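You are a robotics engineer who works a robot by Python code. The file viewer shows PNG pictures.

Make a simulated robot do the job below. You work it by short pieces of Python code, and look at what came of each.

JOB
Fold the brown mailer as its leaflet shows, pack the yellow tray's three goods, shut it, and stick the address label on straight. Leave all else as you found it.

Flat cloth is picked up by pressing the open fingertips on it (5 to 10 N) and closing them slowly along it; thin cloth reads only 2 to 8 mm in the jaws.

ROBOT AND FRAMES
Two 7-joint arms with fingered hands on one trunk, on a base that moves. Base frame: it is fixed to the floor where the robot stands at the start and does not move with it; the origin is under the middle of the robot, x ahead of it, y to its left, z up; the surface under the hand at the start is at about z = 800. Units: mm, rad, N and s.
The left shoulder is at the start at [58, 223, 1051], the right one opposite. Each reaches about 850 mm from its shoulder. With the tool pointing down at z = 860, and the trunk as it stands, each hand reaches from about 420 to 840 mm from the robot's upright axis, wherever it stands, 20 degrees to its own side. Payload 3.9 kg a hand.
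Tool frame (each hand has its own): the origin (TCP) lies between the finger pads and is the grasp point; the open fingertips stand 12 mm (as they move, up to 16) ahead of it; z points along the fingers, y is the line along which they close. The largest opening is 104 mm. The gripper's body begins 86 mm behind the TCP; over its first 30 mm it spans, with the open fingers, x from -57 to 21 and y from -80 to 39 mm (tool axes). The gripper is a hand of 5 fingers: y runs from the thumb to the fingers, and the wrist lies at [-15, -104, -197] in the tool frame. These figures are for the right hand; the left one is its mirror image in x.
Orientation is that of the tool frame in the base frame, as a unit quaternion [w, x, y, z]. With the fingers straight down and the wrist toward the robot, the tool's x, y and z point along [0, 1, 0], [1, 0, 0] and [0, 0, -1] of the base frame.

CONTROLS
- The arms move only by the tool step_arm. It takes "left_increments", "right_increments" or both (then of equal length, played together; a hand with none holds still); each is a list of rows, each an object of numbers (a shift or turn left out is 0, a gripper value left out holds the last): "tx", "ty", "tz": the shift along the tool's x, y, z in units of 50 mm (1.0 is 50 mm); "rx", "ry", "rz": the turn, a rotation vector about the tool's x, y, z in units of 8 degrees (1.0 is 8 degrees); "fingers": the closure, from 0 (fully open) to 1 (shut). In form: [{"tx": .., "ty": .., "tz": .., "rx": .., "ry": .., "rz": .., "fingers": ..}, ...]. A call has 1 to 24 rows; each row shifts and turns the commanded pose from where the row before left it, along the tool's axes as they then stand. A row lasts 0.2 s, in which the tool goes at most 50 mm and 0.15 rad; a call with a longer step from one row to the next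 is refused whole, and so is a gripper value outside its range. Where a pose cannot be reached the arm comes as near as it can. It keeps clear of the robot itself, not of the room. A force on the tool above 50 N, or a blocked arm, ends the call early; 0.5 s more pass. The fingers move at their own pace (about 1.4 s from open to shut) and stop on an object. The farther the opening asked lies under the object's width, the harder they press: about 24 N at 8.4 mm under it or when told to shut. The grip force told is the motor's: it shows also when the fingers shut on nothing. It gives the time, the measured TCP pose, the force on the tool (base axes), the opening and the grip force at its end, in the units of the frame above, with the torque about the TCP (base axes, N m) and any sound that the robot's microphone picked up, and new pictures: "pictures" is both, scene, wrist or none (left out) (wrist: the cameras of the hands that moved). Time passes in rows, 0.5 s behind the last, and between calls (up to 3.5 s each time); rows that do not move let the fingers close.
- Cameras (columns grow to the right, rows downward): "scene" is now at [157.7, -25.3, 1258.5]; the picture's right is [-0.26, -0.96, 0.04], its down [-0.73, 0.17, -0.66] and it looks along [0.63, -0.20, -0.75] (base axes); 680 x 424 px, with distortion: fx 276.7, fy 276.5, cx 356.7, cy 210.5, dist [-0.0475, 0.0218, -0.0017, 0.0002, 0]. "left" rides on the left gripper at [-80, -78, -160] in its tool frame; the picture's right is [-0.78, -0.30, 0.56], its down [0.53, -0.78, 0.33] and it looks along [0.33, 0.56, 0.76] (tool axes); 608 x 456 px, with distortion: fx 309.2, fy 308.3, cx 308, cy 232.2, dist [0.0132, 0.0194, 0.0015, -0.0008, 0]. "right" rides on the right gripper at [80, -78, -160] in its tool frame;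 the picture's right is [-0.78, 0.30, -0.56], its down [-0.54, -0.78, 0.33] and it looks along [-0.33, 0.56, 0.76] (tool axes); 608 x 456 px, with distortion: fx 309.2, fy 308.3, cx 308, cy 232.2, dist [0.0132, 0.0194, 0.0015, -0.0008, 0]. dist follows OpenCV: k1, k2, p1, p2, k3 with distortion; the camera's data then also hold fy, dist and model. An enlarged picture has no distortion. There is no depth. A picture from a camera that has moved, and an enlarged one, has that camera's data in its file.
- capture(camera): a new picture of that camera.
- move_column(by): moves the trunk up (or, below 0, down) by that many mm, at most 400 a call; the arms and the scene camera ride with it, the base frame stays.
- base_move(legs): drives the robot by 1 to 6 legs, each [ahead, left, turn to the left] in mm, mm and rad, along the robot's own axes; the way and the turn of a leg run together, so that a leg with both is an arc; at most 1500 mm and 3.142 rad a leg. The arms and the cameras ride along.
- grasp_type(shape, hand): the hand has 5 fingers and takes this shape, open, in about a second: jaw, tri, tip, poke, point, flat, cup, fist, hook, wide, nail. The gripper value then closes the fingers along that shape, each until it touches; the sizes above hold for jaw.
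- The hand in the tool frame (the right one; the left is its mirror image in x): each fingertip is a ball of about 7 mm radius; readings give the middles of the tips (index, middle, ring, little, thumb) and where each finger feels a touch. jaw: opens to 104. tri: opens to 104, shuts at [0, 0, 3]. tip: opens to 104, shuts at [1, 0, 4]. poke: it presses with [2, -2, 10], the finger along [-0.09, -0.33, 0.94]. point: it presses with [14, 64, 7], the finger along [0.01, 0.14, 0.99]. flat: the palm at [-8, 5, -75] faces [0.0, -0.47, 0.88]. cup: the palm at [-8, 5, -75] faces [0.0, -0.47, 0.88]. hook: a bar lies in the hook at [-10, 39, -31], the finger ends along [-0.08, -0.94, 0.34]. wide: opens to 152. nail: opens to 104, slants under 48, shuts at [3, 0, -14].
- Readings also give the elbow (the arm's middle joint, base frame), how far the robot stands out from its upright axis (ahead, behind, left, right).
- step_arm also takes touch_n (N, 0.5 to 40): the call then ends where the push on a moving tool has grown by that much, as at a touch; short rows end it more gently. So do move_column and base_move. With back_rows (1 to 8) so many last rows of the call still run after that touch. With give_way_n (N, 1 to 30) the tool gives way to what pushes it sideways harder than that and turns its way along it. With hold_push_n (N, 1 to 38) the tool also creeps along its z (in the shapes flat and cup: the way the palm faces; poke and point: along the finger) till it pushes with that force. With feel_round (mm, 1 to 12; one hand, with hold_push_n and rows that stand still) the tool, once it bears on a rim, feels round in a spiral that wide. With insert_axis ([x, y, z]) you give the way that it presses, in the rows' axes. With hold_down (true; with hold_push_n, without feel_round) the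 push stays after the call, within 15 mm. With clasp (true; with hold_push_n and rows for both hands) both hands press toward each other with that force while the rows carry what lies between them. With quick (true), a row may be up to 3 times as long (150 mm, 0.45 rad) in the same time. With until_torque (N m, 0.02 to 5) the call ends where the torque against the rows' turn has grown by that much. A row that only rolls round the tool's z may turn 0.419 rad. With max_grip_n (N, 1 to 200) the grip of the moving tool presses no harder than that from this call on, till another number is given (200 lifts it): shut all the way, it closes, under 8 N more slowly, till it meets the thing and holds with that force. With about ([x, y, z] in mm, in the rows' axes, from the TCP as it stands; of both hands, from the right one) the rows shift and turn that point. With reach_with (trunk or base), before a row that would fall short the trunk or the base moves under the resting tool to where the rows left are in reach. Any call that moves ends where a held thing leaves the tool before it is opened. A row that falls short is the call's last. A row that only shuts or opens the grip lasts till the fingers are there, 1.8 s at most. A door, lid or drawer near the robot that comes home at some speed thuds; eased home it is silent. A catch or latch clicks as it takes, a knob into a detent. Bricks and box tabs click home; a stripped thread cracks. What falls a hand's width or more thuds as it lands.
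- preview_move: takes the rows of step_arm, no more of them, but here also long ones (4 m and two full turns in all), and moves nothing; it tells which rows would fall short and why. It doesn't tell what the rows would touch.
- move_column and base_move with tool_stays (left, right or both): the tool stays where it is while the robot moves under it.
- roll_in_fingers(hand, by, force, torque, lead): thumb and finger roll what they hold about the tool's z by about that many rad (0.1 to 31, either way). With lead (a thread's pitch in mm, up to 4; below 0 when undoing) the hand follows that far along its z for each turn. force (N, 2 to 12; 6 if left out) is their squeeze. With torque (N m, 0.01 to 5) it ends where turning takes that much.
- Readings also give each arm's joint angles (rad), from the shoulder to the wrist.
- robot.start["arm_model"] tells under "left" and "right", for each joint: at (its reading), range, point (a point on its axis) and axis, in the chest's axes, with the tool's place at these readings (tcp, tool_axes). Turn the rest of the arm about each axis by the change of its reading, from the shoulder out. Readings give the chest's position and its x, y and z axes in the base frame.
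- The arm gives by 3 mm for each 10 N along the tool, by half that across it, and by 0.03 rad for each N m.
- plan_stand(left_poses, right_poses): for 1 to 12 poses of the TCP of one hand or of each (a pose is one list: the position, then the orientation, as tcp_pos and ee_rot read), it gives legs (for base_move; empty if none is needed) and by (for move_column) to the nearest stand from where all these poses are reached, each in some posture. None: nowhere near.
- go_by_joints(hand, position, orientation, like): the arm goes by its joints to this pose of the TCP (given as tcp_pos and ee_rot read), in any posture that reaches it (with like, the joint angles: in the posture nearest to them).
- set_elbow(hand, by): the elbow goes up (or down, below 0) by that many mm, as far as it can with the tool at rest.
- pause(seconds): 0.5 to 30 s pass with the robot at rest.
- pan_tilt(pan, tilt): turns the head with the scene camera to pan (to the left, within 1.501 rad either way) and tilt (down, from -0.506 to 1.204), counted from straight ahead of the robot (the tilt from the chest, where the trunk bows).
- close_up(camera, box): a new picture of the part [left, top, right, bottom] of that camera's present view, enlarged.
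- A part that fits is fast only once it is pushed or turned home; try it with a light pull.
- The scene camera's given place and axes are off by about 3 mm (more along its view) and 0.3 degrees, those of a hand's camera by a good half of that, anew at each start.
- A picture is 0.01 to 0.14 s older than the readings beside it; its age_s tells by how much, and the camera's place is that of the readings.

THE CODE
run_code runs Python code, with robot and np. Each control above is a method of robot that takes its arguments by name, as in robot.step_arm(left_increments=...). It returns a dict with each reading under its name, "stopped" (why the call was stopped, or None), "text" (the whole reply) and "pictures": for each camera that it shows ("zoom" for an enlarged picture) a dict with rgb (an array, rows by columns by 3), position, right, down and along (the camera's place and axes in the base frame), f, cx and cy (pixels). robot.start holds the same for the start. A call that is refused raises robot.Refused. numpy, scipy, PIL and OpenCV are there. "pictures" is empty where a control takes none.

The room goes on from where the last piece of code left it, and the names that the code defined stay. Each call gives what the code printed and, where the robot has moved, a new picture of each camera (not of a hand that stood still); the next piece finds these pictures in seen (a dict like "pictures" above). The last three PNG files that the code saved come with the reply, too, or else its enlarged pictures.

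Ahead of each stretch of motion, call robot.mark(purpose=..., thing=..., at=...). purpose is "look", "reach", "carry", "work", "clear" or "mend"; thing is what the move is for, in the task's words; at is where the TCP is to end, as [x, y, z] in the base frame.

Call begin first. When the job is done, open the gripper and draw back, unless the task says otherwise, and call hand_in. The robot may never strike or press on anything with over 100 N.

Request:
begin()

```text
The code runs in /workdir/runs/start0.
t: 0.0
left_tcp_pos: [503.7, -19.8, 1004.4]
left_ee_rot: [-0.001, 0.707, 0.707, -0.001]
left_contact_force: [-0.6, -0.7, 0.7]
left_moment: [-0.02, 0.01, -0.02]
left_grip_width: 103.4
left_finger_force: 0.0
left_shape: jaw
left_fingertips: [[-5.8, 57.8, 2.5], [10.6, 59.4, 4.4], [28.6, 60.0, 0.0], [42.7, 57.3, -19.5], [0.5, -59.2, 1.7]]
left_joint angles: [1.691, 0.152, -1.019, 1.747, 0.897, -2.011, 1.241]
left_elbow: [383.9, 255.1, 1048.5]
right_tcp_pos: [415.2, -439.6, 1058.2]
right_ee_rot: [-0.002, 0.707, 0.707, 0.0]
right_contact_force: [-0.1, 0.2, 1.7]
right_moment: [-0.01, -0.01, -0.02]
right_grip_width: 103.5
right_finger_force: 0.0
right_shape: jaw
right_fingertips: [[5.9, 58.4, 2.8], [-11.1, 59.0, 3.9], [-28.0, 59.1, -0.4], [-42.9, 57.2, -19.8], [0.2, -59.1, 2.3]]
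right_joint angles: [0.56, 1.888, 0.059, 1.904, 1.803, -1.283, 0.349]
right_elbow: [38.5, -532.6, 1151.4]
trunk travel left (down, up): [-175.0, 216.0]
robot x, y, heading: [-1.8, 2.9, -0.001]
stands out: [580.0, 424.0, 318.0, 608.0]
chest position: [19.1, -2.2, 1056.3]
chest axes: [[0.9858, 0.0004, -0.1678], [0.0, 1.0, 0.0021], [0.1678, -0.002, 0.9858]]
head pan, tilt: [-0.269, 0.689]
at 0 s; pictures: scene, right, left
```

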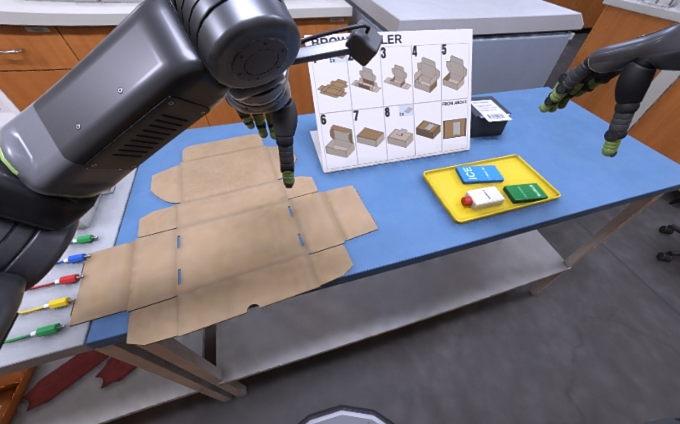

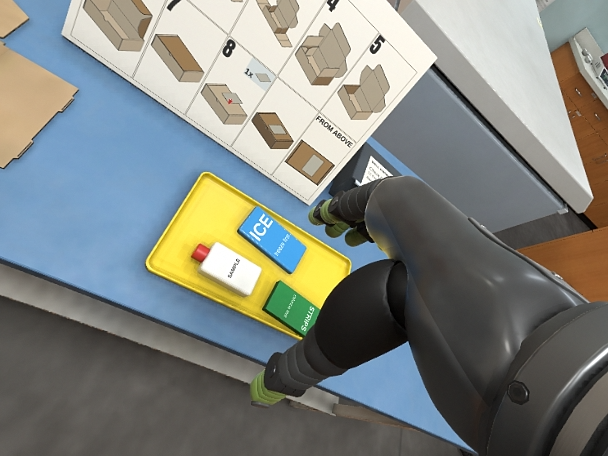

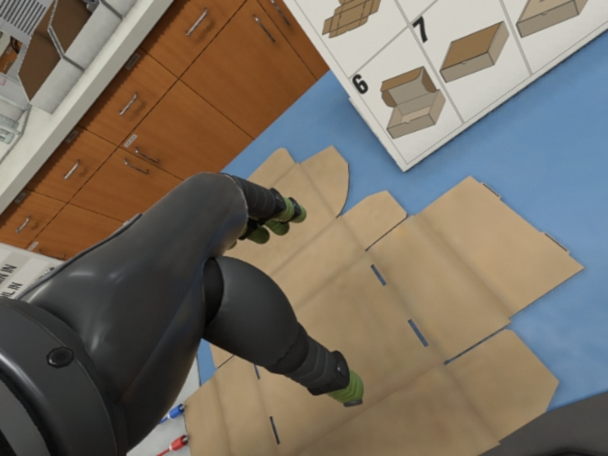

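```python
from PIL import Image
import json
def save(p,name):
    Image.fromarray(np.asarray(p['rgb']).astype(np.uint8)).save(name)
print(robot.start.keys())
for k,v in robot.start['pictures'].items():
    print(k,{a:(b if a!='rgb' else b.shape) for a,b in v.items()})
print(robot.start['arm_model'])
r=robot.close_up(camera='scene',box=[300,25,480,175]); save(r['pictures']['zoom'],'leaf.png')
print({a:(b if a!='rgb' else b.shape) for a,b in r['pictures']['zoom'].items()})
print(r['text'])
```

```text
dict_keys(['stopped', 'text', 't', 'left_tcp_pos', 'left_ee_rot', 'left_contact_force', 'left_moment', 'left_grip_width', 'left_finger_force', 'left_shape', 'left_fingertips', 'left_joint angles', 'left_elbow', 'right_tcp_pos', 'right_ee_rot', 'right_contact_force', 'right_moment', 'right_grip_width', 'right_finger_force', 'right_shape', 'right_fingertips', 'right_joint angles', 'right_elbow', 'trunk travel left (down, up)', 'robot x, y, heading', 'stands out', 'chest position', 'chest axes', 'head pan, tilt', 'pictures', 'arm_model'])
scene {'position': array([ 157.7,  -25.3, 1258.5]), 'right': array([-0.261 , -0.9644,  0.0424]), 'down': array([-0.7341,  0.1697, -0.6575]), 'along': array([ 0.6269, -0.2027, -0.7523]), 'f': 276.7, 'cx': 356.7, 'cy': 210.5, 'fy': 276.5, 'dist': array([-0.0475,  0.0218, -0.0017,  0.0002,  0.    ]), 'model': 'radial', 'age_s': 0.03, 'rgb': (424, 680, 3)}
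right {'position': array([ 338.9, -359.3, 1218.8]), 'right': array([ 0.2961, -0.7775,  0.5549]), 'down': array([-0.7768, -0.5341, -0.3337]), 'along': array([ 0.5558, -0.3322, -0.7621]), 'f': 309.2, 'cx': 308.0, 'cy': 232.2, 'fy': 308.3, 'dist': array([ 0.0132,  0.0194,  0.0015, -0.0008,  0.    ]), 'model': 'radial', 'age_s': 0.019, 'rgb': (456, 608, 3)}
left {'position': array([ 426.7,  -99.9, 1165.2]), 'right': array([-0.2974, -0.7763, -0.5559]), 'down': array([-0.777 ,  0.5352, -0.3316]), 'along': array([ 0.5549,  0.3333, -0.7623]), 'f': 309.2, 'cx': 308.0, 'cy': 232.2, 'fy': 308.3, 'dist': array([ 0.0132,  0.0194,  0.0015, -0.0008,  0.    ]), 'model': 'radial', 'age_s': 0.039, 'rgb': (456, 608, 3)}
{'left': {'at': [1.69157, 0.15254, -1.01927, 1.74655, 0.89623, -2.01062, 1.24041], 'range': [[-1.15192, 2.96706], [-0.40143, 2.56563], [-2.56563, 2.56563], [0.03491, 2.51327], [-2.86234, 2.86234], [-2.00713, 2.00713], [-3.00197, 3.00197]], 'point': [[38.6, 155.7, 0.1], [38.6, 225.2, 0.0], [135.1, 240.2, 11.8], [361.3, 258.2, 50.0], [370.4, 175.5, 103.5], [348.2, -0.1, 208.0], [388.2, -0.3, 170.3]], 'axis': [[-0.0003, -1.0, 0.002], [-0.1217, 0.0021, 0.9926], [-0.9811, -0.1519, -0.12], [0.1825, -0.5197, -0.8346], [0.1081, 0.8544, -0.5083], [-0.6492, -0.3266, -0.6869], [-0.7273, 0.0021, 0.6864]], 'slides': [False, False, False, False, False, False, False], 'tcp': [484.2, -15.7, 31.1], 'tool_axes': [[0.0, 1.0, -0.0031], [0.9858, 0.0005, 0.1677], [0.1677, -0.003, -0.9858]]}, 'right': {'at': [0.55973, 1.8881, 0.05917, 1.90485, 1.80293, -1.28282, 0.34959], 'range': [[-1.15192, 2.96706], [-0.40143, 2.56563], [-2.56563, 2.56563], [0.03491, 2.51327], [-2.86234, 2.86234], [-2.00713, 2.00713], [-3.00197, 3.00197]], 'point': [[38.5, -151.4, 0.8], [38.5, -220.9, 0.9], [22.1, -314.2, 27.1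], [0.3, -531.5, 99.7], [82.3, -517.4, 152.9], [251.9, -449.7, 247.4], [291.9, -449.8, 209.7]], 'axis': [[-0.0003, -1.0, 0.002], [-0.8467, -0.0008, -0.5321], [-0.1663, -0.9495, 0.2661], [-0.5546, 0.3132, 0.7709], [0.8248, 0.3296, 0.4594], [0.2348, -0.9388, 0.252], [0.7274, -0.0022, -0.6862]], 'slides': [False, False, False, False, False, False, False], 'tcp': [388.0, -435.2, 70.5], 'tool_axes': [[0.0002, 1.0, -0.003], [0.9858, 0.0003, 0.168], [0.168, -0.003, -0.9858]]}}
{'position': array([ 157.7,  -25.3, 1258.5]), 'right': array([-0.261 , -0.9644,  0.0424]), 'down': array([-0.7341,  0.1697, -0.6575]), 'along': array([ 0.6269, -0.2027, -0.7523]), 'f': 763.2, 'cx': 246.1, 'cy': 521.4, 'age_s': 0.03, 'rgb': (423, 680, 3)}
2.76 times; it has an f, cx and cy of its own
at 0 s; pictures: leaf.png
```

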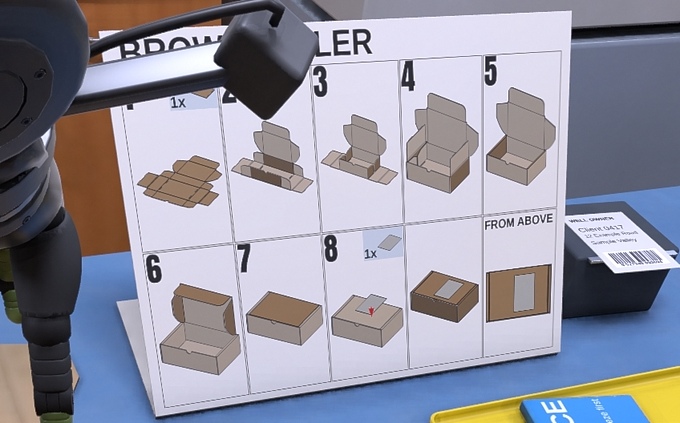

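```python
def zoom(cam,box,name=None):
    r=robot.close_up(camera=cam,box=list(box)); p=r['pictures']['zoom']
    if name: save(p,name)
    return p
a=zoom('scene',[308,45,418,115],'a.png')
b=zoom('scene',[378,38,478,105],'b.png')
c=zoom('scene',[315,100,420,170],'c.png')
```

```text
at 0 s; pictures: a.png, b.png, c.png
```

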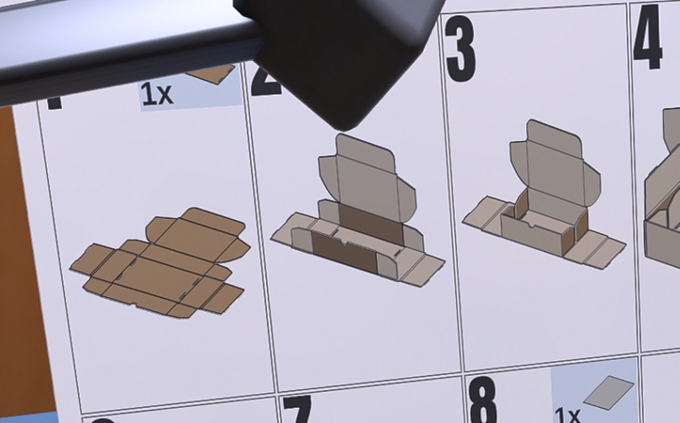

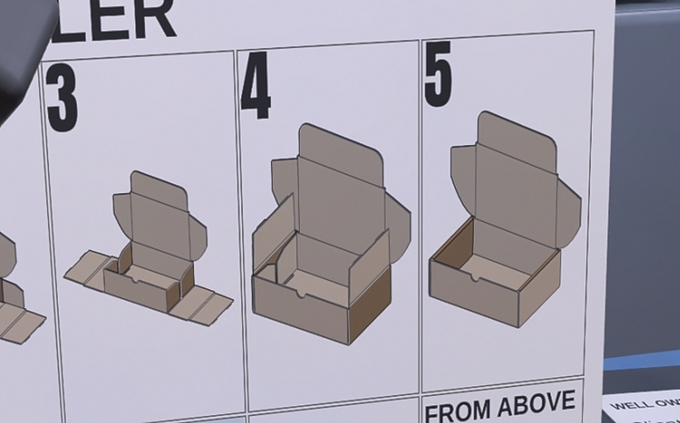

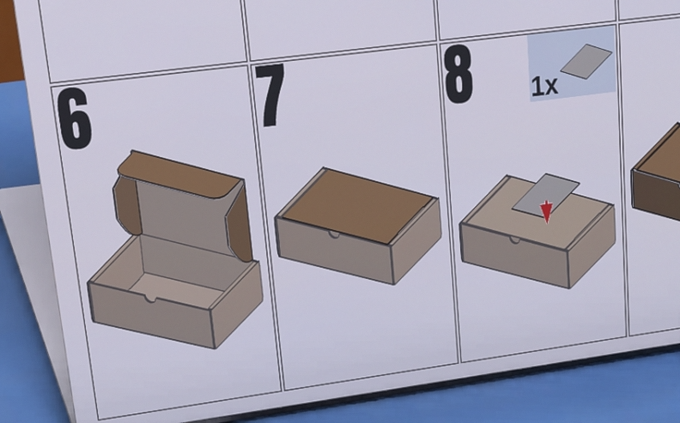

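```python
a=zoom('scene',[400,95,520,165],'a.png')
b=zoom('scene',[415,145,570,230],'b.png')
c=zoom('right',[240,90,420,215],'c.png')
```

```text
at 0 s; pictures: a.png, b.png, c.png
```

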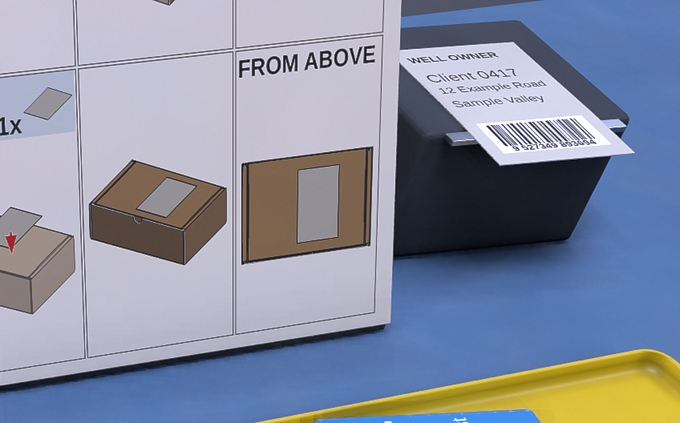

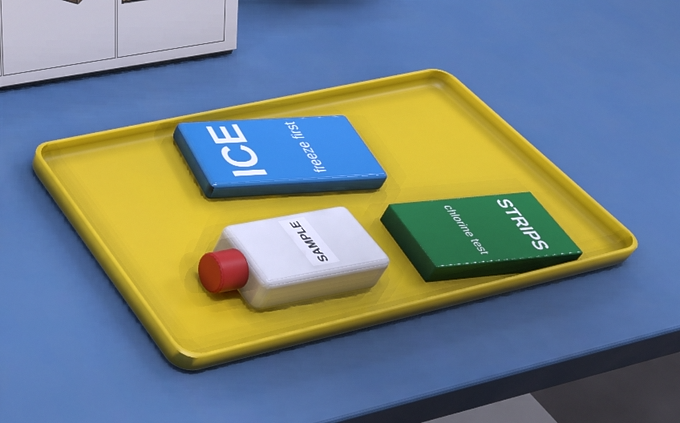

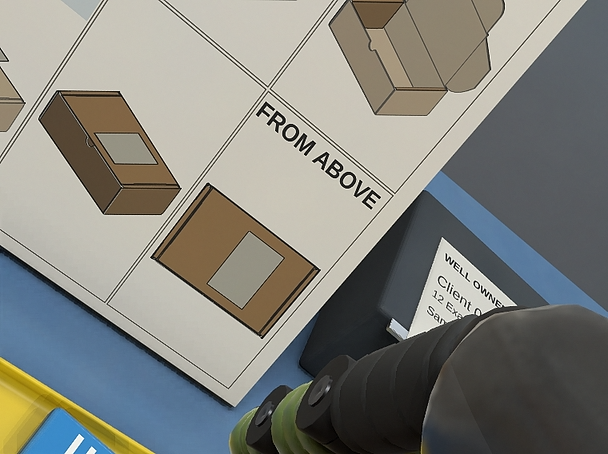

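```python
Z1=zoom('scene',[60,125,390,355],'a.png')
Z2=zoom('left',[300,130,608,380],'b.png')
Z3=zoom('scene',[60,215,260,350],'c.png')
```

```text
at 0 s; pictures: a.png, b.png, c.png
```

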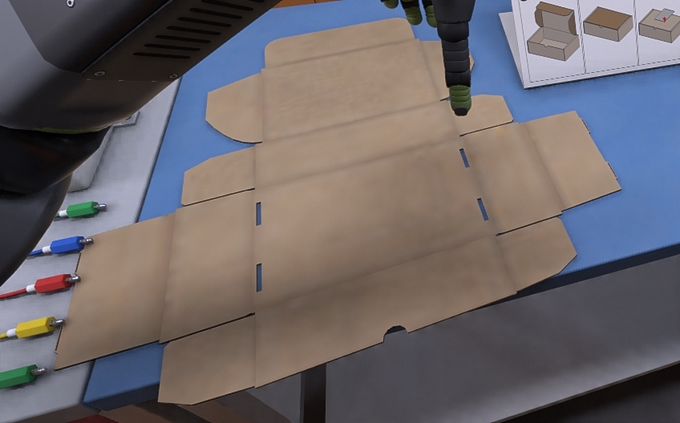

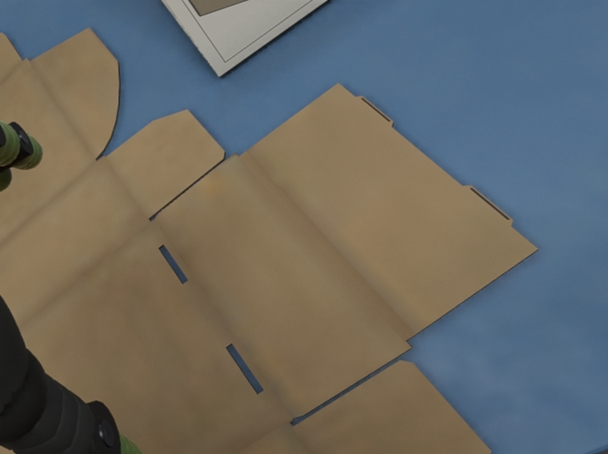

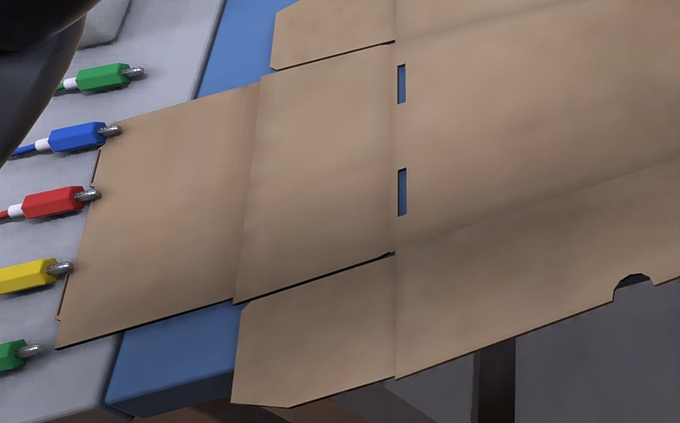

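```python
import cv2
from scipy.spatial.transform import Rotation as Rot
np.set_printoptions(precision=1,suppress=True,linewidth=160)
def ray(p,u,v):
    fx=p['f']; fy=p.get('fy',fx)
    if 'dist' in p and p['dist'] is not None:
        K=np.array([[fx,0,p['cx']],[0,fy,p['cy']],[0,0,1.]])
        xy=cv2.undistortPoints(np.array([[[u,v]]],float),K,np.array(p['dist'],float))[0,0]
    else: xy=[(u-p['cx'])/fx,(v-p['cy'])/fy]
    d=np.array(p['right'])*xy[0]+np.array(p['down'])*xy[1]+np.array(p['along'])
    return np.array(p['position'],float),d/np.linalg.norm(d)
def onz(p,u,v,z):
    o,d=ray(p,u,v); return o+d*(z-o[2])/d[2]
def onplane(p,u,v,P0,n):
    o,d=ray(p,u,v); n=np.array(n,float); return o+d*((np.array(P0)-o)@n)/(d@n)
def proj(p,P):
    P=np.atleast_2d(np.array(P,float))-np.array(p['position'])
    x=P@np.array(p['right']);y=P@np.array(p['down']);z=P@np.array(p['along'])
    x=x/z;y=y/z
    if 'dist' in p and p['dist'] is not None:
        k1,k2,p1,p2,k3=p['dist'];r2=x*x+y*y;s=1+k1*r2+k2*r2**2+k3*r2**3
        x,y=x*s+2*p1*x*y+p2*(r2+2*x*x),y*s+p1*(r2+2*y*y)+2*p2*x*y
    return np.stack([x*p['f']+p['cx'],y*p.get('fy',p['f'])+p['cy']],-1)
def tri(*obs):
    A=np.zeros((3,3));b=np.zeros(3);R=[]
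    for p,u,v in obs:
        o,d=ray(p,u,v);M=np.eye(3)-np.outer(d,d);A+=M;b+=M@o;R.append((o,M))
    X=np.linalg.solve(A,b)
    return X,max(np.linalg.norm(M@(X-o)) for o,M in R)
def ortho(p,z,x0,x1,y0,y1,s=1.5,grid=50):
    # up = +x, left = +y
    H=int((x1-x0)*s);W=int((y1-y0)*s)
    ii,jj=np.mgrid[0:H,0:W]
    P=np.stack([x1-ii/s,y1-jj/s,np.full(ii.shape,z)],-1).reshape(-1,3)
    uv=proj(p,P).reshape(H,W,2).astype(np.float32)
    im=cv2.remap(np.asarray(p['rgb']).astype(np.uint8),uv[...,0],uv[...,1],cv2.INTER_CUBIC)
    im=np.ascontiguousarray(im)
    if grid:
        for x in range(int(np.ceil(x0/grid)*grid),int(x1),grid):
            i=int((x1-x)*s);cv2.line(im,(0,i),(12,i),(255,255,0),1);cv2.putText(im,str(x),(14,i+4),0,0.4,(255,255,0),1)
            for y in range(int(np.ceil(y0/grid)*grid),int(y1),grid):
                j=int((y1-y)*s);cv2.drawMarker(im,(j,i),(255,0,0),cv2.MARKER_CROSS,5,1)
        for y in range(int(np.ceil(y0/grid)*grid),int(y1),grid):
            j=int((y1-y)*s);cv2.line(im,(j,0),(j,12),(255,255,0),1);cv2.putText(im,str(y),(j-12,24),0,0.4,(255,255,0),1)
    return im
def sv(im,name): Image.fromarray(im).save(name)
Z4=zoom('scene',[265,165,395,285],'a.png')
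S0=robot.start['pictures']['scene'];L0=robot.start['pictures']['left'];R0=robot.start['pictures']['right']
print(tri((Z1,621,189),(Z2,538,250)))
print(tri((Z1,575,111),(Z2,338,84)))
print(tri((Z1,497,236),(Z2,291,423)))
print(tri((Z1,462,149),(Z2,161,246)))
print(tri((Z1,486,221),(Z2,260,393)))
sv(ortho(Z1,800,250,850,-150,500,1.5),'b.png')
sv(ortho(L0,800,250,850,-150,500,1.5),'c.png')
```

```text
(array([ 486.9, -182.5,  790.9]), np.float64(0.7215358492179774))
(array([ 635. , -164.3,  784. ]), np.float64(0.37954979201067685))
(array([458.6, -28.9, 789. ]), np.float64(1.008911064812502))
(array([596.3,  -5.7, 787.9]), np.float64(1.0473036959545186))
(array([479.9, -20.5, 790. ]), np.float64(0.45329855907975874))
at 0 s; pictures: a.png, b.png, c.png
```

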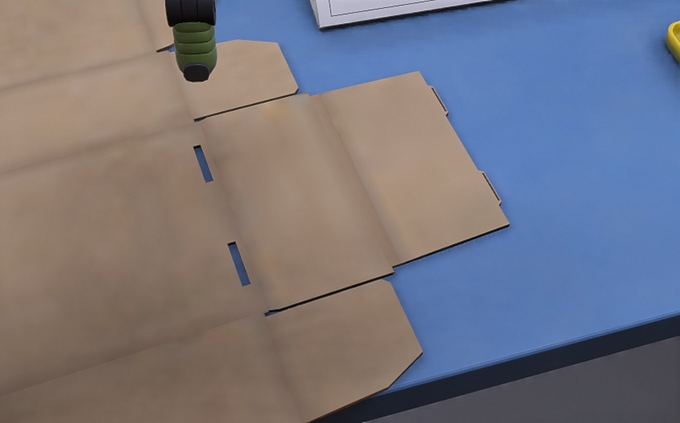

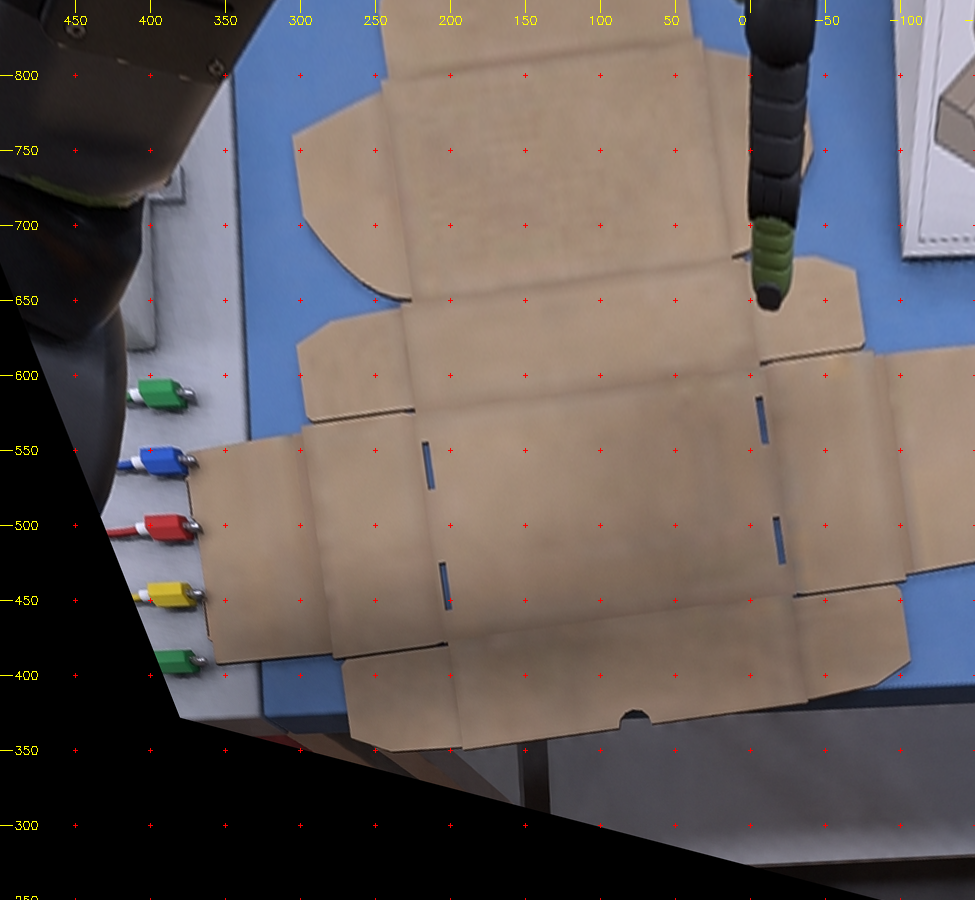

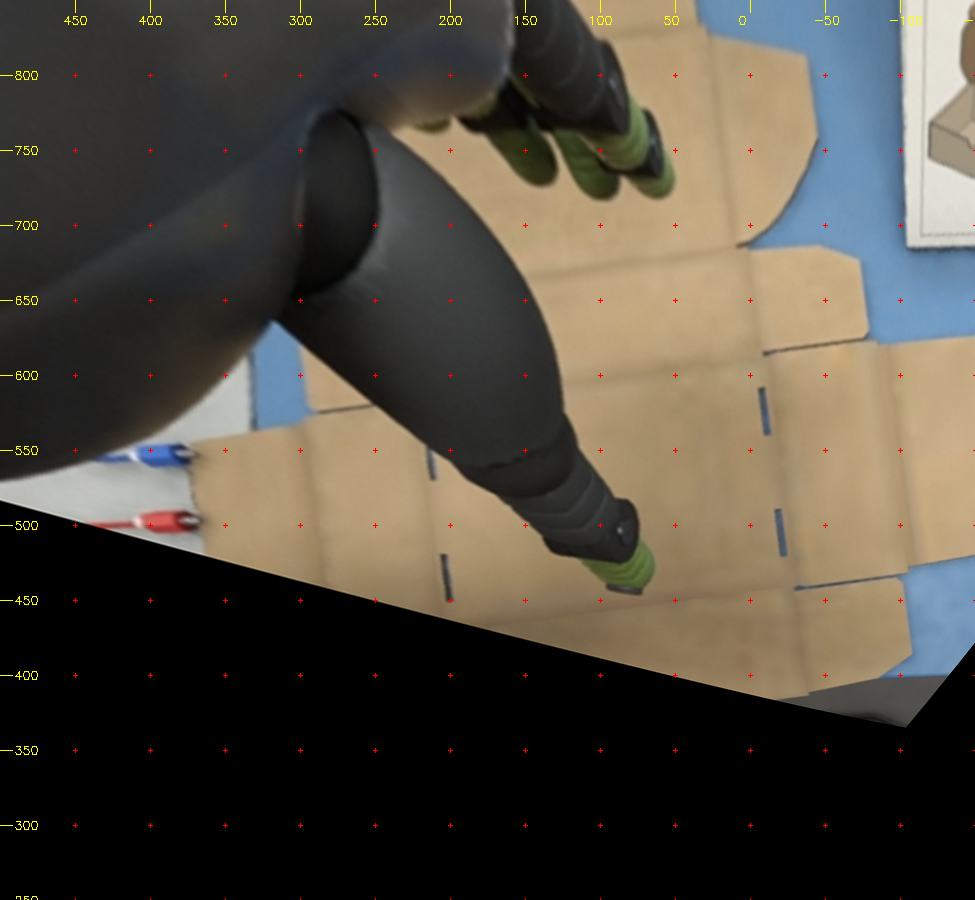

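```python
ZR=zoom('right',[0,40,120,180],'a.png')
ZS=zoom('scene',[300,175,400,245],'b.png')
ZL=zoom('left',[450,160,600,290],'c.png')
```

```text
at 0 s; pictures: a.png, b.png, c.png
```

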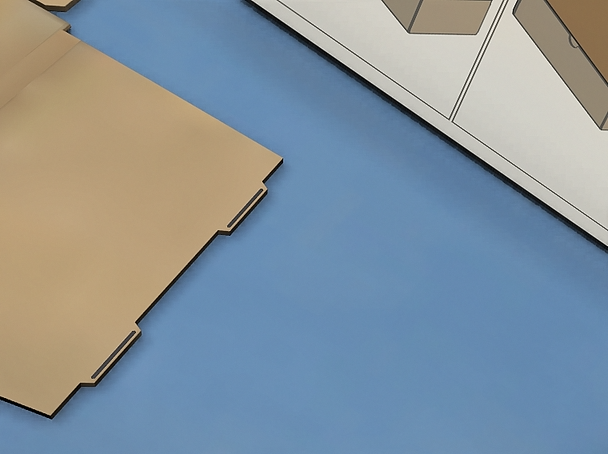

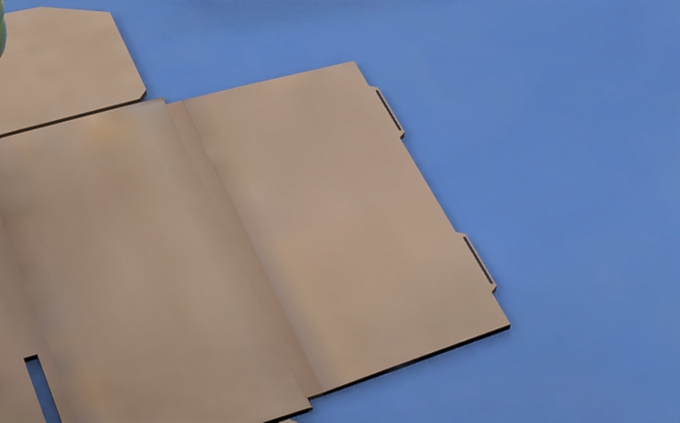

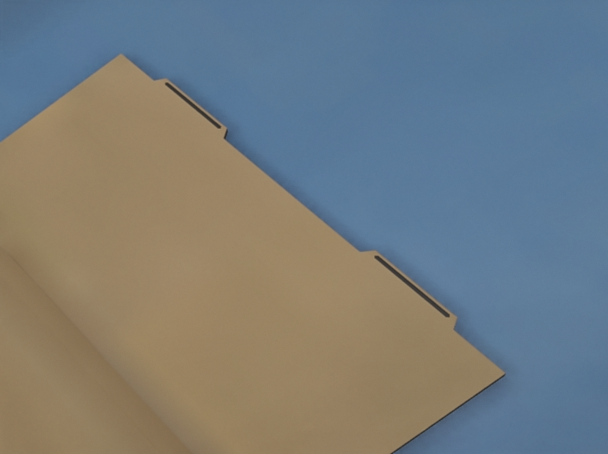

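```python
for nm,r,s,l in [('far',(283,158),(355,62),(121,54)),('near',(51,415),(510,324),(505,374)),('tab1',(262,182),(368,86),(156,80)),('tab2in',(135,322),(456,232),(360,251))]:
    print(nm,'RS',tri((ZR,*r),(ZS,*s)),'RL',tri((ZR,*r),(ZL,*l)),'SL',tri((ZS,*s),(ZL,*l)))
    print('   all',tri((ZR,*r),(ZS,*s),(ZL,*l)))
```

```text
far RS (array([ 627.8, -161.1,  794.8]), np.float64(2.2593440497645023)) RL (array([ 626.5, -162.4,  800.3]), np.float64(0.05977430189027138)) SL (array([ 635.4, -164.8,  784.1]), np.float64(0.3082207000515679))
   all (array([ 628. , -161.9,  795.4]), np.float64(2.729826215545355))
near RS (array([ 486.6, -180.7,  794.9]), np.float64(1.9709546626517433)) RL (array([ 486.1, -181.6,  799.9]), np.float64(0.6180827480472703)) SL (array([ 487. , -182.9,  791.1]), np.float64(0.4426543087294271))
   all (array([ 486.2, -181.3,  795.9]), np.float64(2.1164861738663916))
tab1 RS (array([ 613.2, -162.9,  794.2]), np.float64(1.7720888273939788)) RL (array([ 610.8, -165. ,  801. ]), np.float64(0.020116146864454527)) SL (array([ 618.7, -166.6,  786. ]), np.float64(1.0871432086731185))
   all (array([ 612.7, -164.1,  795.6]), np.float64(2.40829705066078))
tab2in RS (array([ 531.7, -174.5,  795.1]), np.float64(2.014873535325921)) RL (array([ 531.1, -175.7,  800.4]), np.float64(0.1910139923287481)) SL (array([ 534.3, -177.5,  788.7]), np.float64(0.5375877359807684))
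   all (array([ 531.6, -175.3,  795.8]), np.float64(2.297741062436783))
at 0 s; pictures: none, as the robot has not moved
```

```python
ZS_leaf=zoom('scene',[310,30,480,175])
ZR_leaf=zoom('right',[60,0,440,210])
ZL_leaf=zoom('left',[300,0,608,180])
ZS_tray=zoom('scene',[415,145,570,230])
ZR_tray=zoom('right',[135,160,365,345])
sv(np.asarray(ZR_leaf['rgb']),'a.png');sv(np.asarray(ZL_leaf['rgb']),'b.png');sv(np.asarray(ZR_tray['rgb']),'c.png')
# leaflet plane guess
print(tri((S0,470,149),(R0,309,204)),tri((S0,325,170),(R0,62,35)),tri((L0,404,170),(R0,62,35)),tri((S0,473,29),(R0,437,57)))
```

```text
(array([ 694.1, -523.2,  801.3]), np.float64(3.233075425297697)) (array([ 682. , -105.8,  804.3]), np.float64(0.8340110430072053)) (array([ 682.6, -106.1,  804.3]), np.float64(1.3454842389068835)) (array([ 836.9, -517. , 1062.3]), np.float64(2.9080997740967782))
at 0 s; pictures: a.png, b.png, c.png
```

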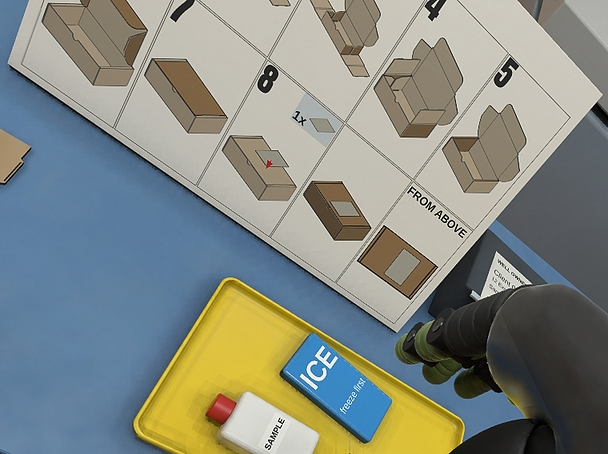

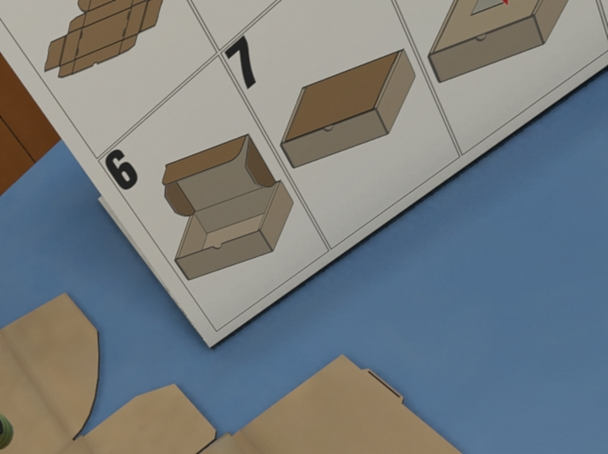

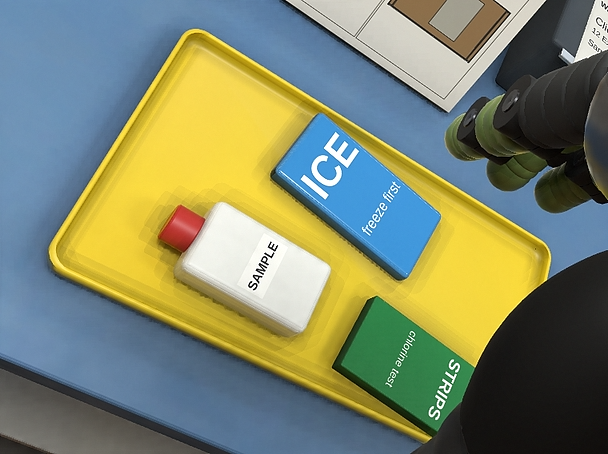

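```python
from scipy.optimize import least_squares
A_=np.array([682,-105.8,804.3]);B_=np.array([694.1,-523.2,803]);C_=np.array([836.9,-517,1062.3])
e1=(B_-A_)/np.linalg.norm(B_-A_);e2=C_-B_;e2-=e1*(e2@e1);e2/=np.linalg.norm(e2)
def planewarp(p,O,e1,e2,w,h,s):
    ii,jj=np.mgrid[0:int(h*s),0:int(w*s)]
    P=O+e1*(jj[...,None]/s)+e2*(h-ii[...,None]/s)
    uv=proj(p,P.reshape(-1,3)).reshape(ii.shape+(2,)).astype(np.float32)
    return cv2.remap(np.asarray(p['rgb']).astype(np.uint8),uv[...,0],uv[...,1],cv2.INTER_CUBIC),uv
WS,uS=planewarp(ZS_leaf,A_,e1,e2,420,300,2);WR,uR=planewarp(ZR_leaf,A_,e1,e2,420,300,2);WL,uL=planewarp(ZL_leaf,A_,e1,e2,420,300,2)
g=lambda x:cv2.cvtColor(x,cv2.COLOR_RGB2GRAY)
pts=cv2.goodFeaturesToTrack(g(WR),150,0.05,18)[:,0]
def tm(Wa,Wb,pt,h=22,sr=16):
    x,y=int(pt[0]),int(pt[1])
    if min(x,y)<h+sr or x>Wa.shape[1]-h-sr-1 or y>Wa.shape[0]-h-sr-1: return None
    T=g(Wa)[y-h:y+h+1,x-h:x+h+1];S=g(Wb)[y-h-sr:y+h+sr+1,x-h-sr:x+h+sr+1]
    if T.min()==0 or S.min()==0: return None
    m=cv2.matchTemplate(S,T,cv2.TM_CCOEFF_NORMED);i,j=np.unravel_index(m.argmax(),m.shape)
    if m.max()<0.88 or min(i,j)==0 or max(i,j)==2*sr: return None
    dx=0.5*(m[i,j-1]-m[i,j+1])/(m[i,j-1]-2*m[i,j]+m[i,j+1]);dy=0.5*(m[i-1,j]-m[i+1,j])/(m[i-1,j]-2*m[i,j]+m[i+1,j])
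    return np.array([x+j-sr+dx,y+i-sr+dy])
def pl(q): return A_+e1*q[0]/2+e2*(300-q[1]/2)
tracks=[]
for pt in pts:
    pt=np.floor(pt);t=[('right',ZR_leaf,*proj(ZR_leaf,pl(pt))[0])]
    q=tm(WR,WS,pt)
    if q is not None:t.append(('scene',ZS_leaf,*proj(ZS_leaf,pl(q))[0]))
    q=tm(WR,WL,pt)
    if q is not None:t.append(('left',ZL_leaf,*proj(ZL_leaf,pl(q))[0]))
    if len(t)>1:tracks.append(t)
print(len(tracks),sum(len(t)==3 for t in tracks))
flat=[]
for r,s,l in [((283,158),(355,62),(121,54)),((51,415),(510,324),(505,374)),((262,182),(368,86),(156,80)),((135,322),(456,232),(360,251))]:
    flat.append(len(tracks));tracks.append([('right',ZR,*r),('scene',ZS,*s),('left',ZL,*l)])
for s,l in [((194,146),(159.5,247.5)),((228,243),(226.5,347)),((250,284),(263,390))]:
    flat.append(len(tracks));tracks.append([('scene',Z4,*s),('left',Z2,*l)])
for r,s in [((377,297),(388,204))]:
    tracks.append([('right',ZR_tray,*r),('scene',ZS_tray,*s)])
CAL={k:np.zeros(6) for k in ['scene','left','right']}
def cal(p,c):
    M=np.stack([p['right'],p['down'],p['along']],1).astype(float)
    q=dict(p);q['position']=np.array(p['position'])+M@c[:3]
    M2=M@Rot.from_rotvec(c[3:]).as_matrix();q['right'],q['down'],q['along']=M2.T
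    return q
def res(x):
    C=dict(zip(['scene','left','right'],x.reshape(3,6)));out=[];cache={};zs=[]
    for n,t in enumerate(tracks):
        ob=[]
        for k,p,u,v in t:
            if id(p) not in cache: cache[id(p)]=cal(p,C[k])
            ob.append((cache[id(p)],u,v))
        X,_=tri(*ob)
        for p,u,v in ob: out+=list((proj(p,X)[0]-[u,v])/(0.7 if n<flat[0] else 1.0))
        if n in flat: zs.append(X[2])
    zs=np.array(zs);out+=list((zs-zs.mean())/1.0)
    out+=list(C['scene']/[3,3,5,.005,.005,.005])+list(C['left']/[1.7,1.7,2.5,.003,.003,.003])+list(C['right']/[1.7,1.7,2.5,.003,.003,.003])
    res.zs=zs
    return np.array(out)
so=least_squares(res,np.zeros(18),x_scale=np.tile([1,1,1,.002,.002,.002],3),loss='soft_l1')
CAL=dict(zip(['scene','left','right'],so.x.reshape(3,6)))
for k in CAL:print(k,CAL[k][:3],np.degrees(CAL[k][3:]).round(2).tolist())
print(np.std(res(so.x)),res.zs)
sv(WS,'a.png')
```

```text
66 13
scene [-3.1 -1.9  2. ] [0.27, 0.36, 0.04]
left [0.6 0.  0.5] [-0.13, -0.01, -0.06]
right [ 0.2  0.5 -1.4] [0.04, -0.09, 0.03]
0.24392387388192024 [801.9 801.7 802.  801.9 801.8 802.  801.4]
at 0 s; pictures: a.png
```

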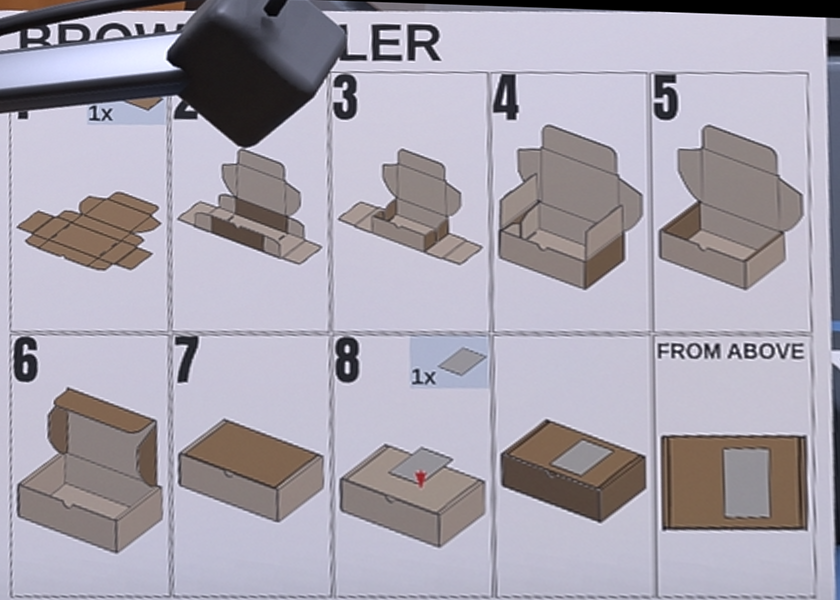

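```python
def zoom(cam,box,name=None):
    r=robot.close_up(camera=cam,box=[int(round(b)) for b in box]); p=cal(r['pictures']['zoom'],CAL[cam])
    if name: save(p,name)
    return p
def cap(cam,name=None):
    r=robot.capture(camera=cam); p=cal(r['pictures'][cam],CAL[cam])
    if name: save(p,name)
    return p
tiles=[]
for x0 in range(60,380,90):
    for y0 in range(125,345,55):
        tiles.append(zoom('scene',[x0,y0,x0+113,y0+70]))
def mosaic(tiles,O,ex,ey,a0,a1,b0,b1,s):
    H=int((a1-a0)*s);W=int((b1-b0)*s);ii,jj=np.mgrid[0:H,0:W]
    P=(np.array(O)+np.array(ex)*(a1-ii[...,None]/s)+np.array(ey)*(b1-jj[...,None]/s)).reshape(-1,3)
    acc=np.zeros((H,W,3));w=np.zeros((H,W,1))+1e-9
    for p in tiles:
        uv=proj(p,P).reshape(H,W,2).astype(np.float32);h,wd=p['rgb'].shape[:2]
        m=np.clip(np.minimum(np.minimum(uv[...,0],wd-1-uv[...,0]),np.minimum(uv[...,1],h-1-uv[...,1])),0,60)[...,None]
        acc+=m*cv2.remap(np.asarray(p['rgb']).astype(np.uint8),uv[...,0],uv[...,1],cv2.INTER_LINEAR);w+=m
    return (acc/w).astype(np.uint8)
def gridit(im,a0,a1,b0,b1,s,g=50):
    im=np.ascontiguousarray(im)
    for x in range(int(np.ceil(a0/g)*g),int(a1),g):
        i=int((a1-x)*s);cv2.putText(im,str(x),(2,i+4),0,0.4,(255,255,0),1)
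        for y in range(int(np.ceil(b0/g)*g),int(b1),g):
            j=int((b1-y)*s);cv2.drawMarker(im,(j,i),(255,0,0),cv2.MARKER_CROSS,5,1)
    for y in range(int(np.ceil(b0/g)*g),int(b1),g):
        j=int((b1-y)*s);cv2.putText(im,str(y),(j-12,12),0,0.4,(255,255,0),1)
    return im
im=mosaic(tiles,[0,0,802],[1,0,0],[0,1,0],330,950,-220,420,1.6)
sv(gridit(im,330,950,-220,420,1.6),'a.png')
```

```text
at 0 s; pictures: a.png
```

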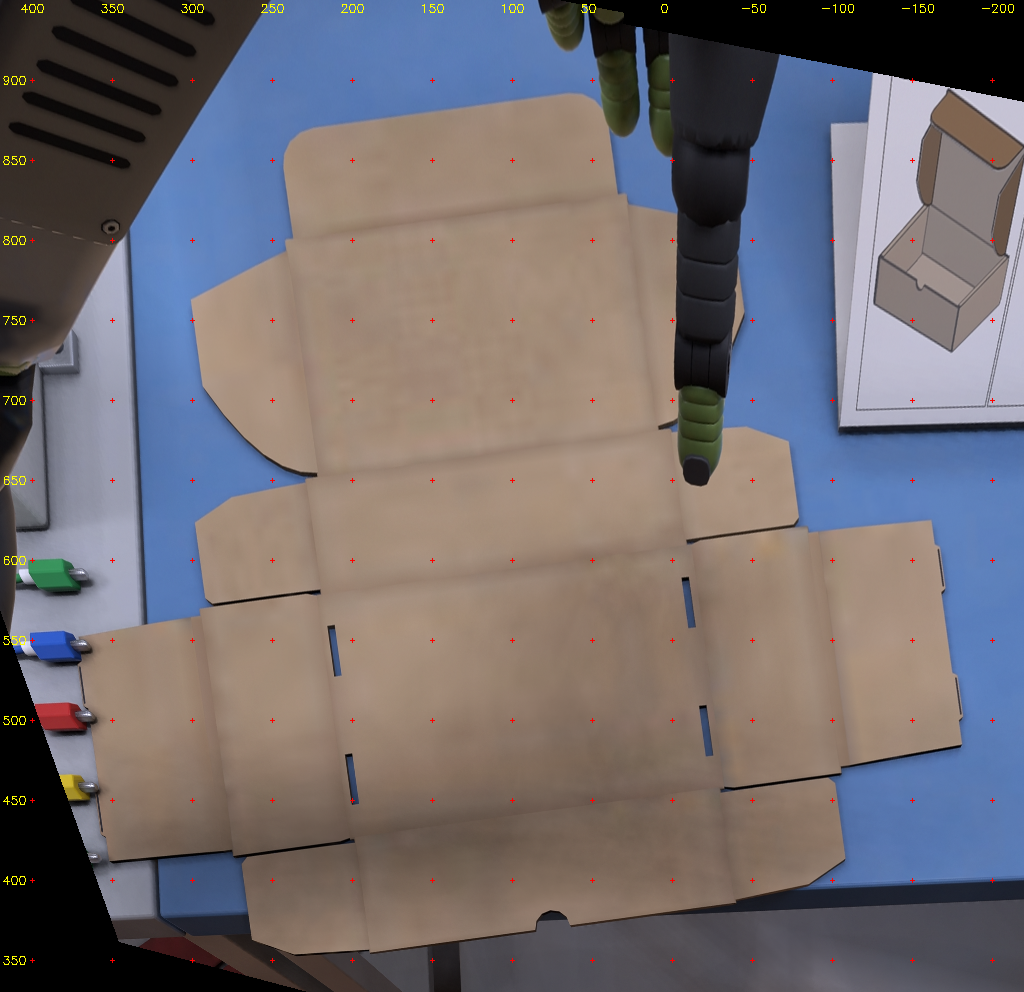

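```python
th=np.radians(7.86);BO=np.array([518.3,95,802.]);BU=np.array([np.cos(th),np.sin(th),0]);BV=np.array([-np.sin(th),np.cos(th),0])
im=mosaic(tiles,BO,BU,BV,-170,130,-290,10,3.2);sv(gridit(im,-170,130,-290,10,3.2,20),'a.png')
im=mosaic(tiles,BO,BU,BV,-170,130,-10,310,3.2);sv(gridit(im,-170,130,-10,310,3.2,20),'b.png')
im=mosaic(tiles,BO,BU,BV,60,390,-200,200,2.5);sv(gridit(im,60,390,-200,200,2.5,20),'c.png')
```

```text
at 0 s; pictures: a.png, b.png, c.png
```

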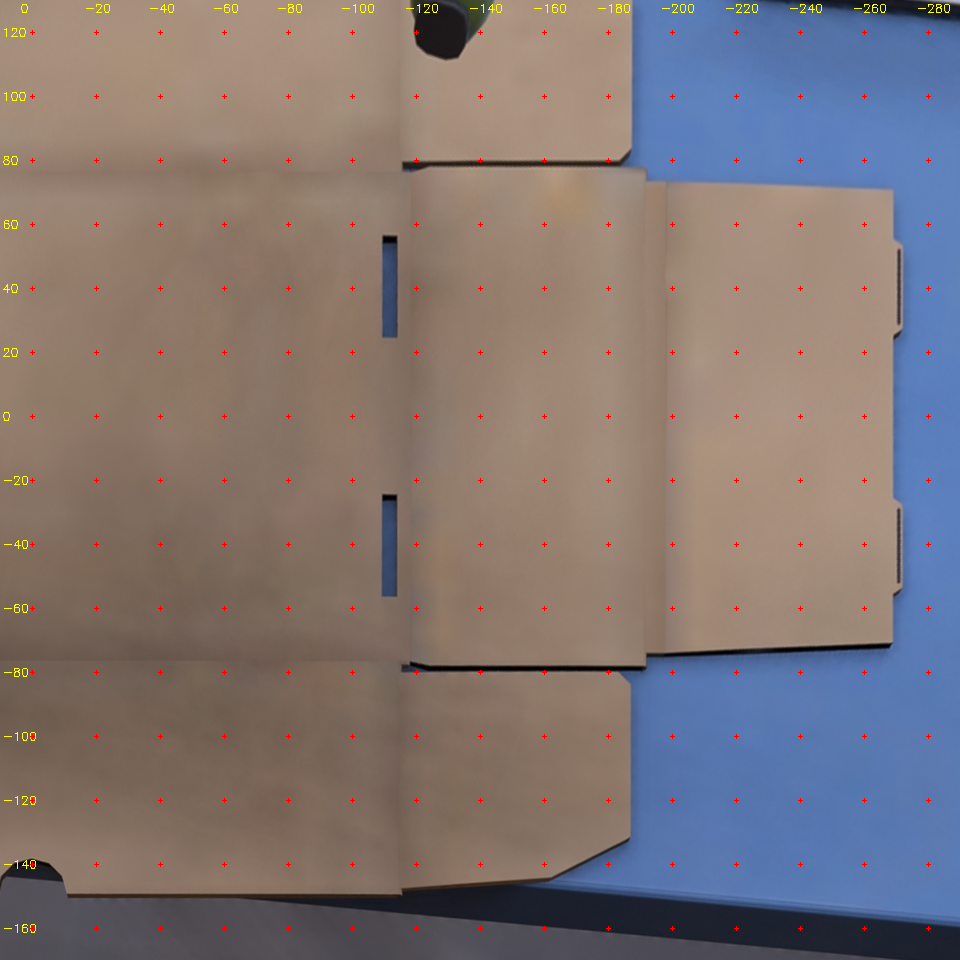

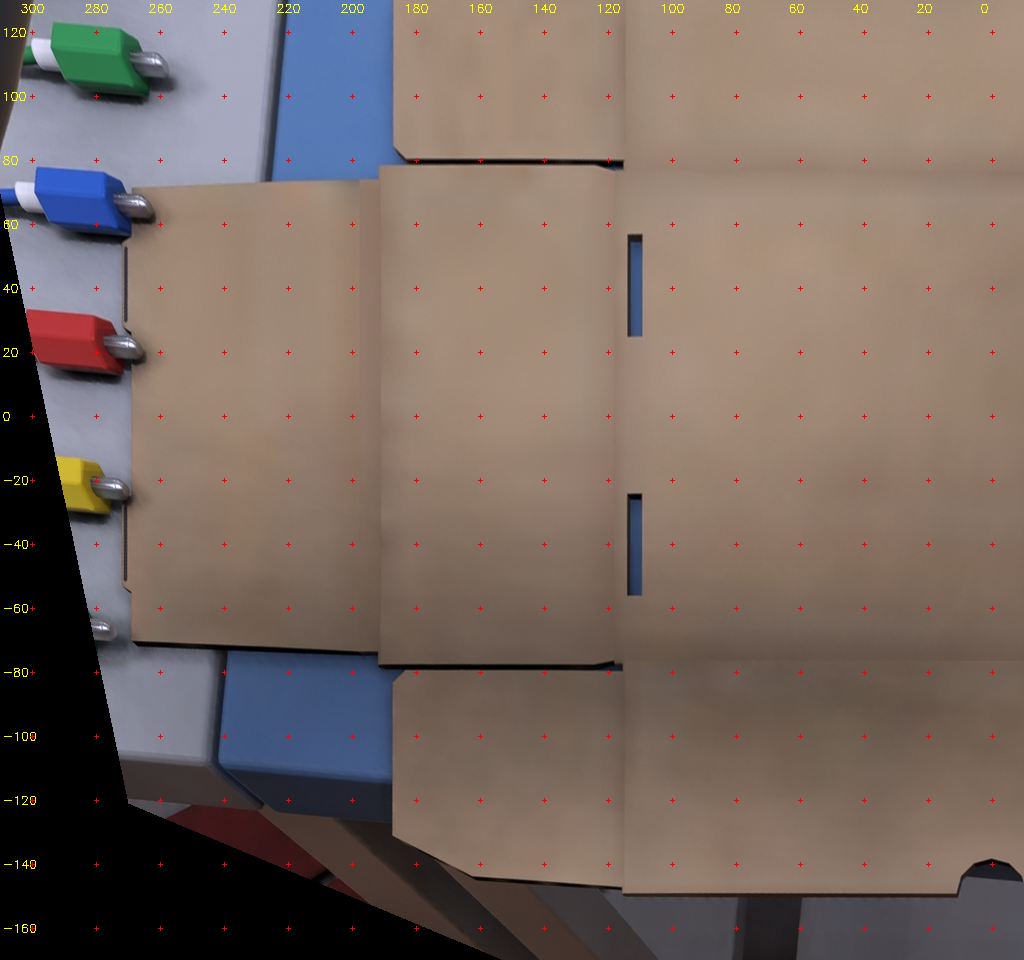

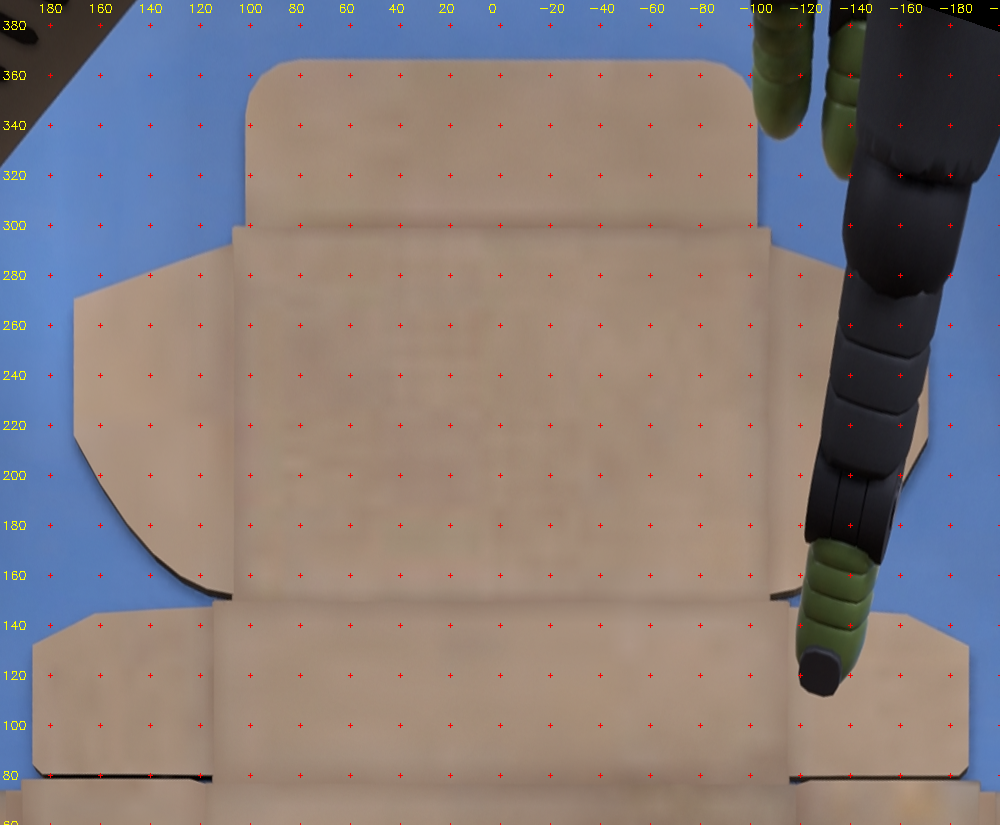

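```python
a=zoom('scene',[520,15,680,165],'a.png')
b=zoom('scene',[200,70,340,195],'b.png')
c=zoom('left',[170,150,420,420],'c.png')
```

```text
at 0 s; pictures: a.png, b.png, c.png
```

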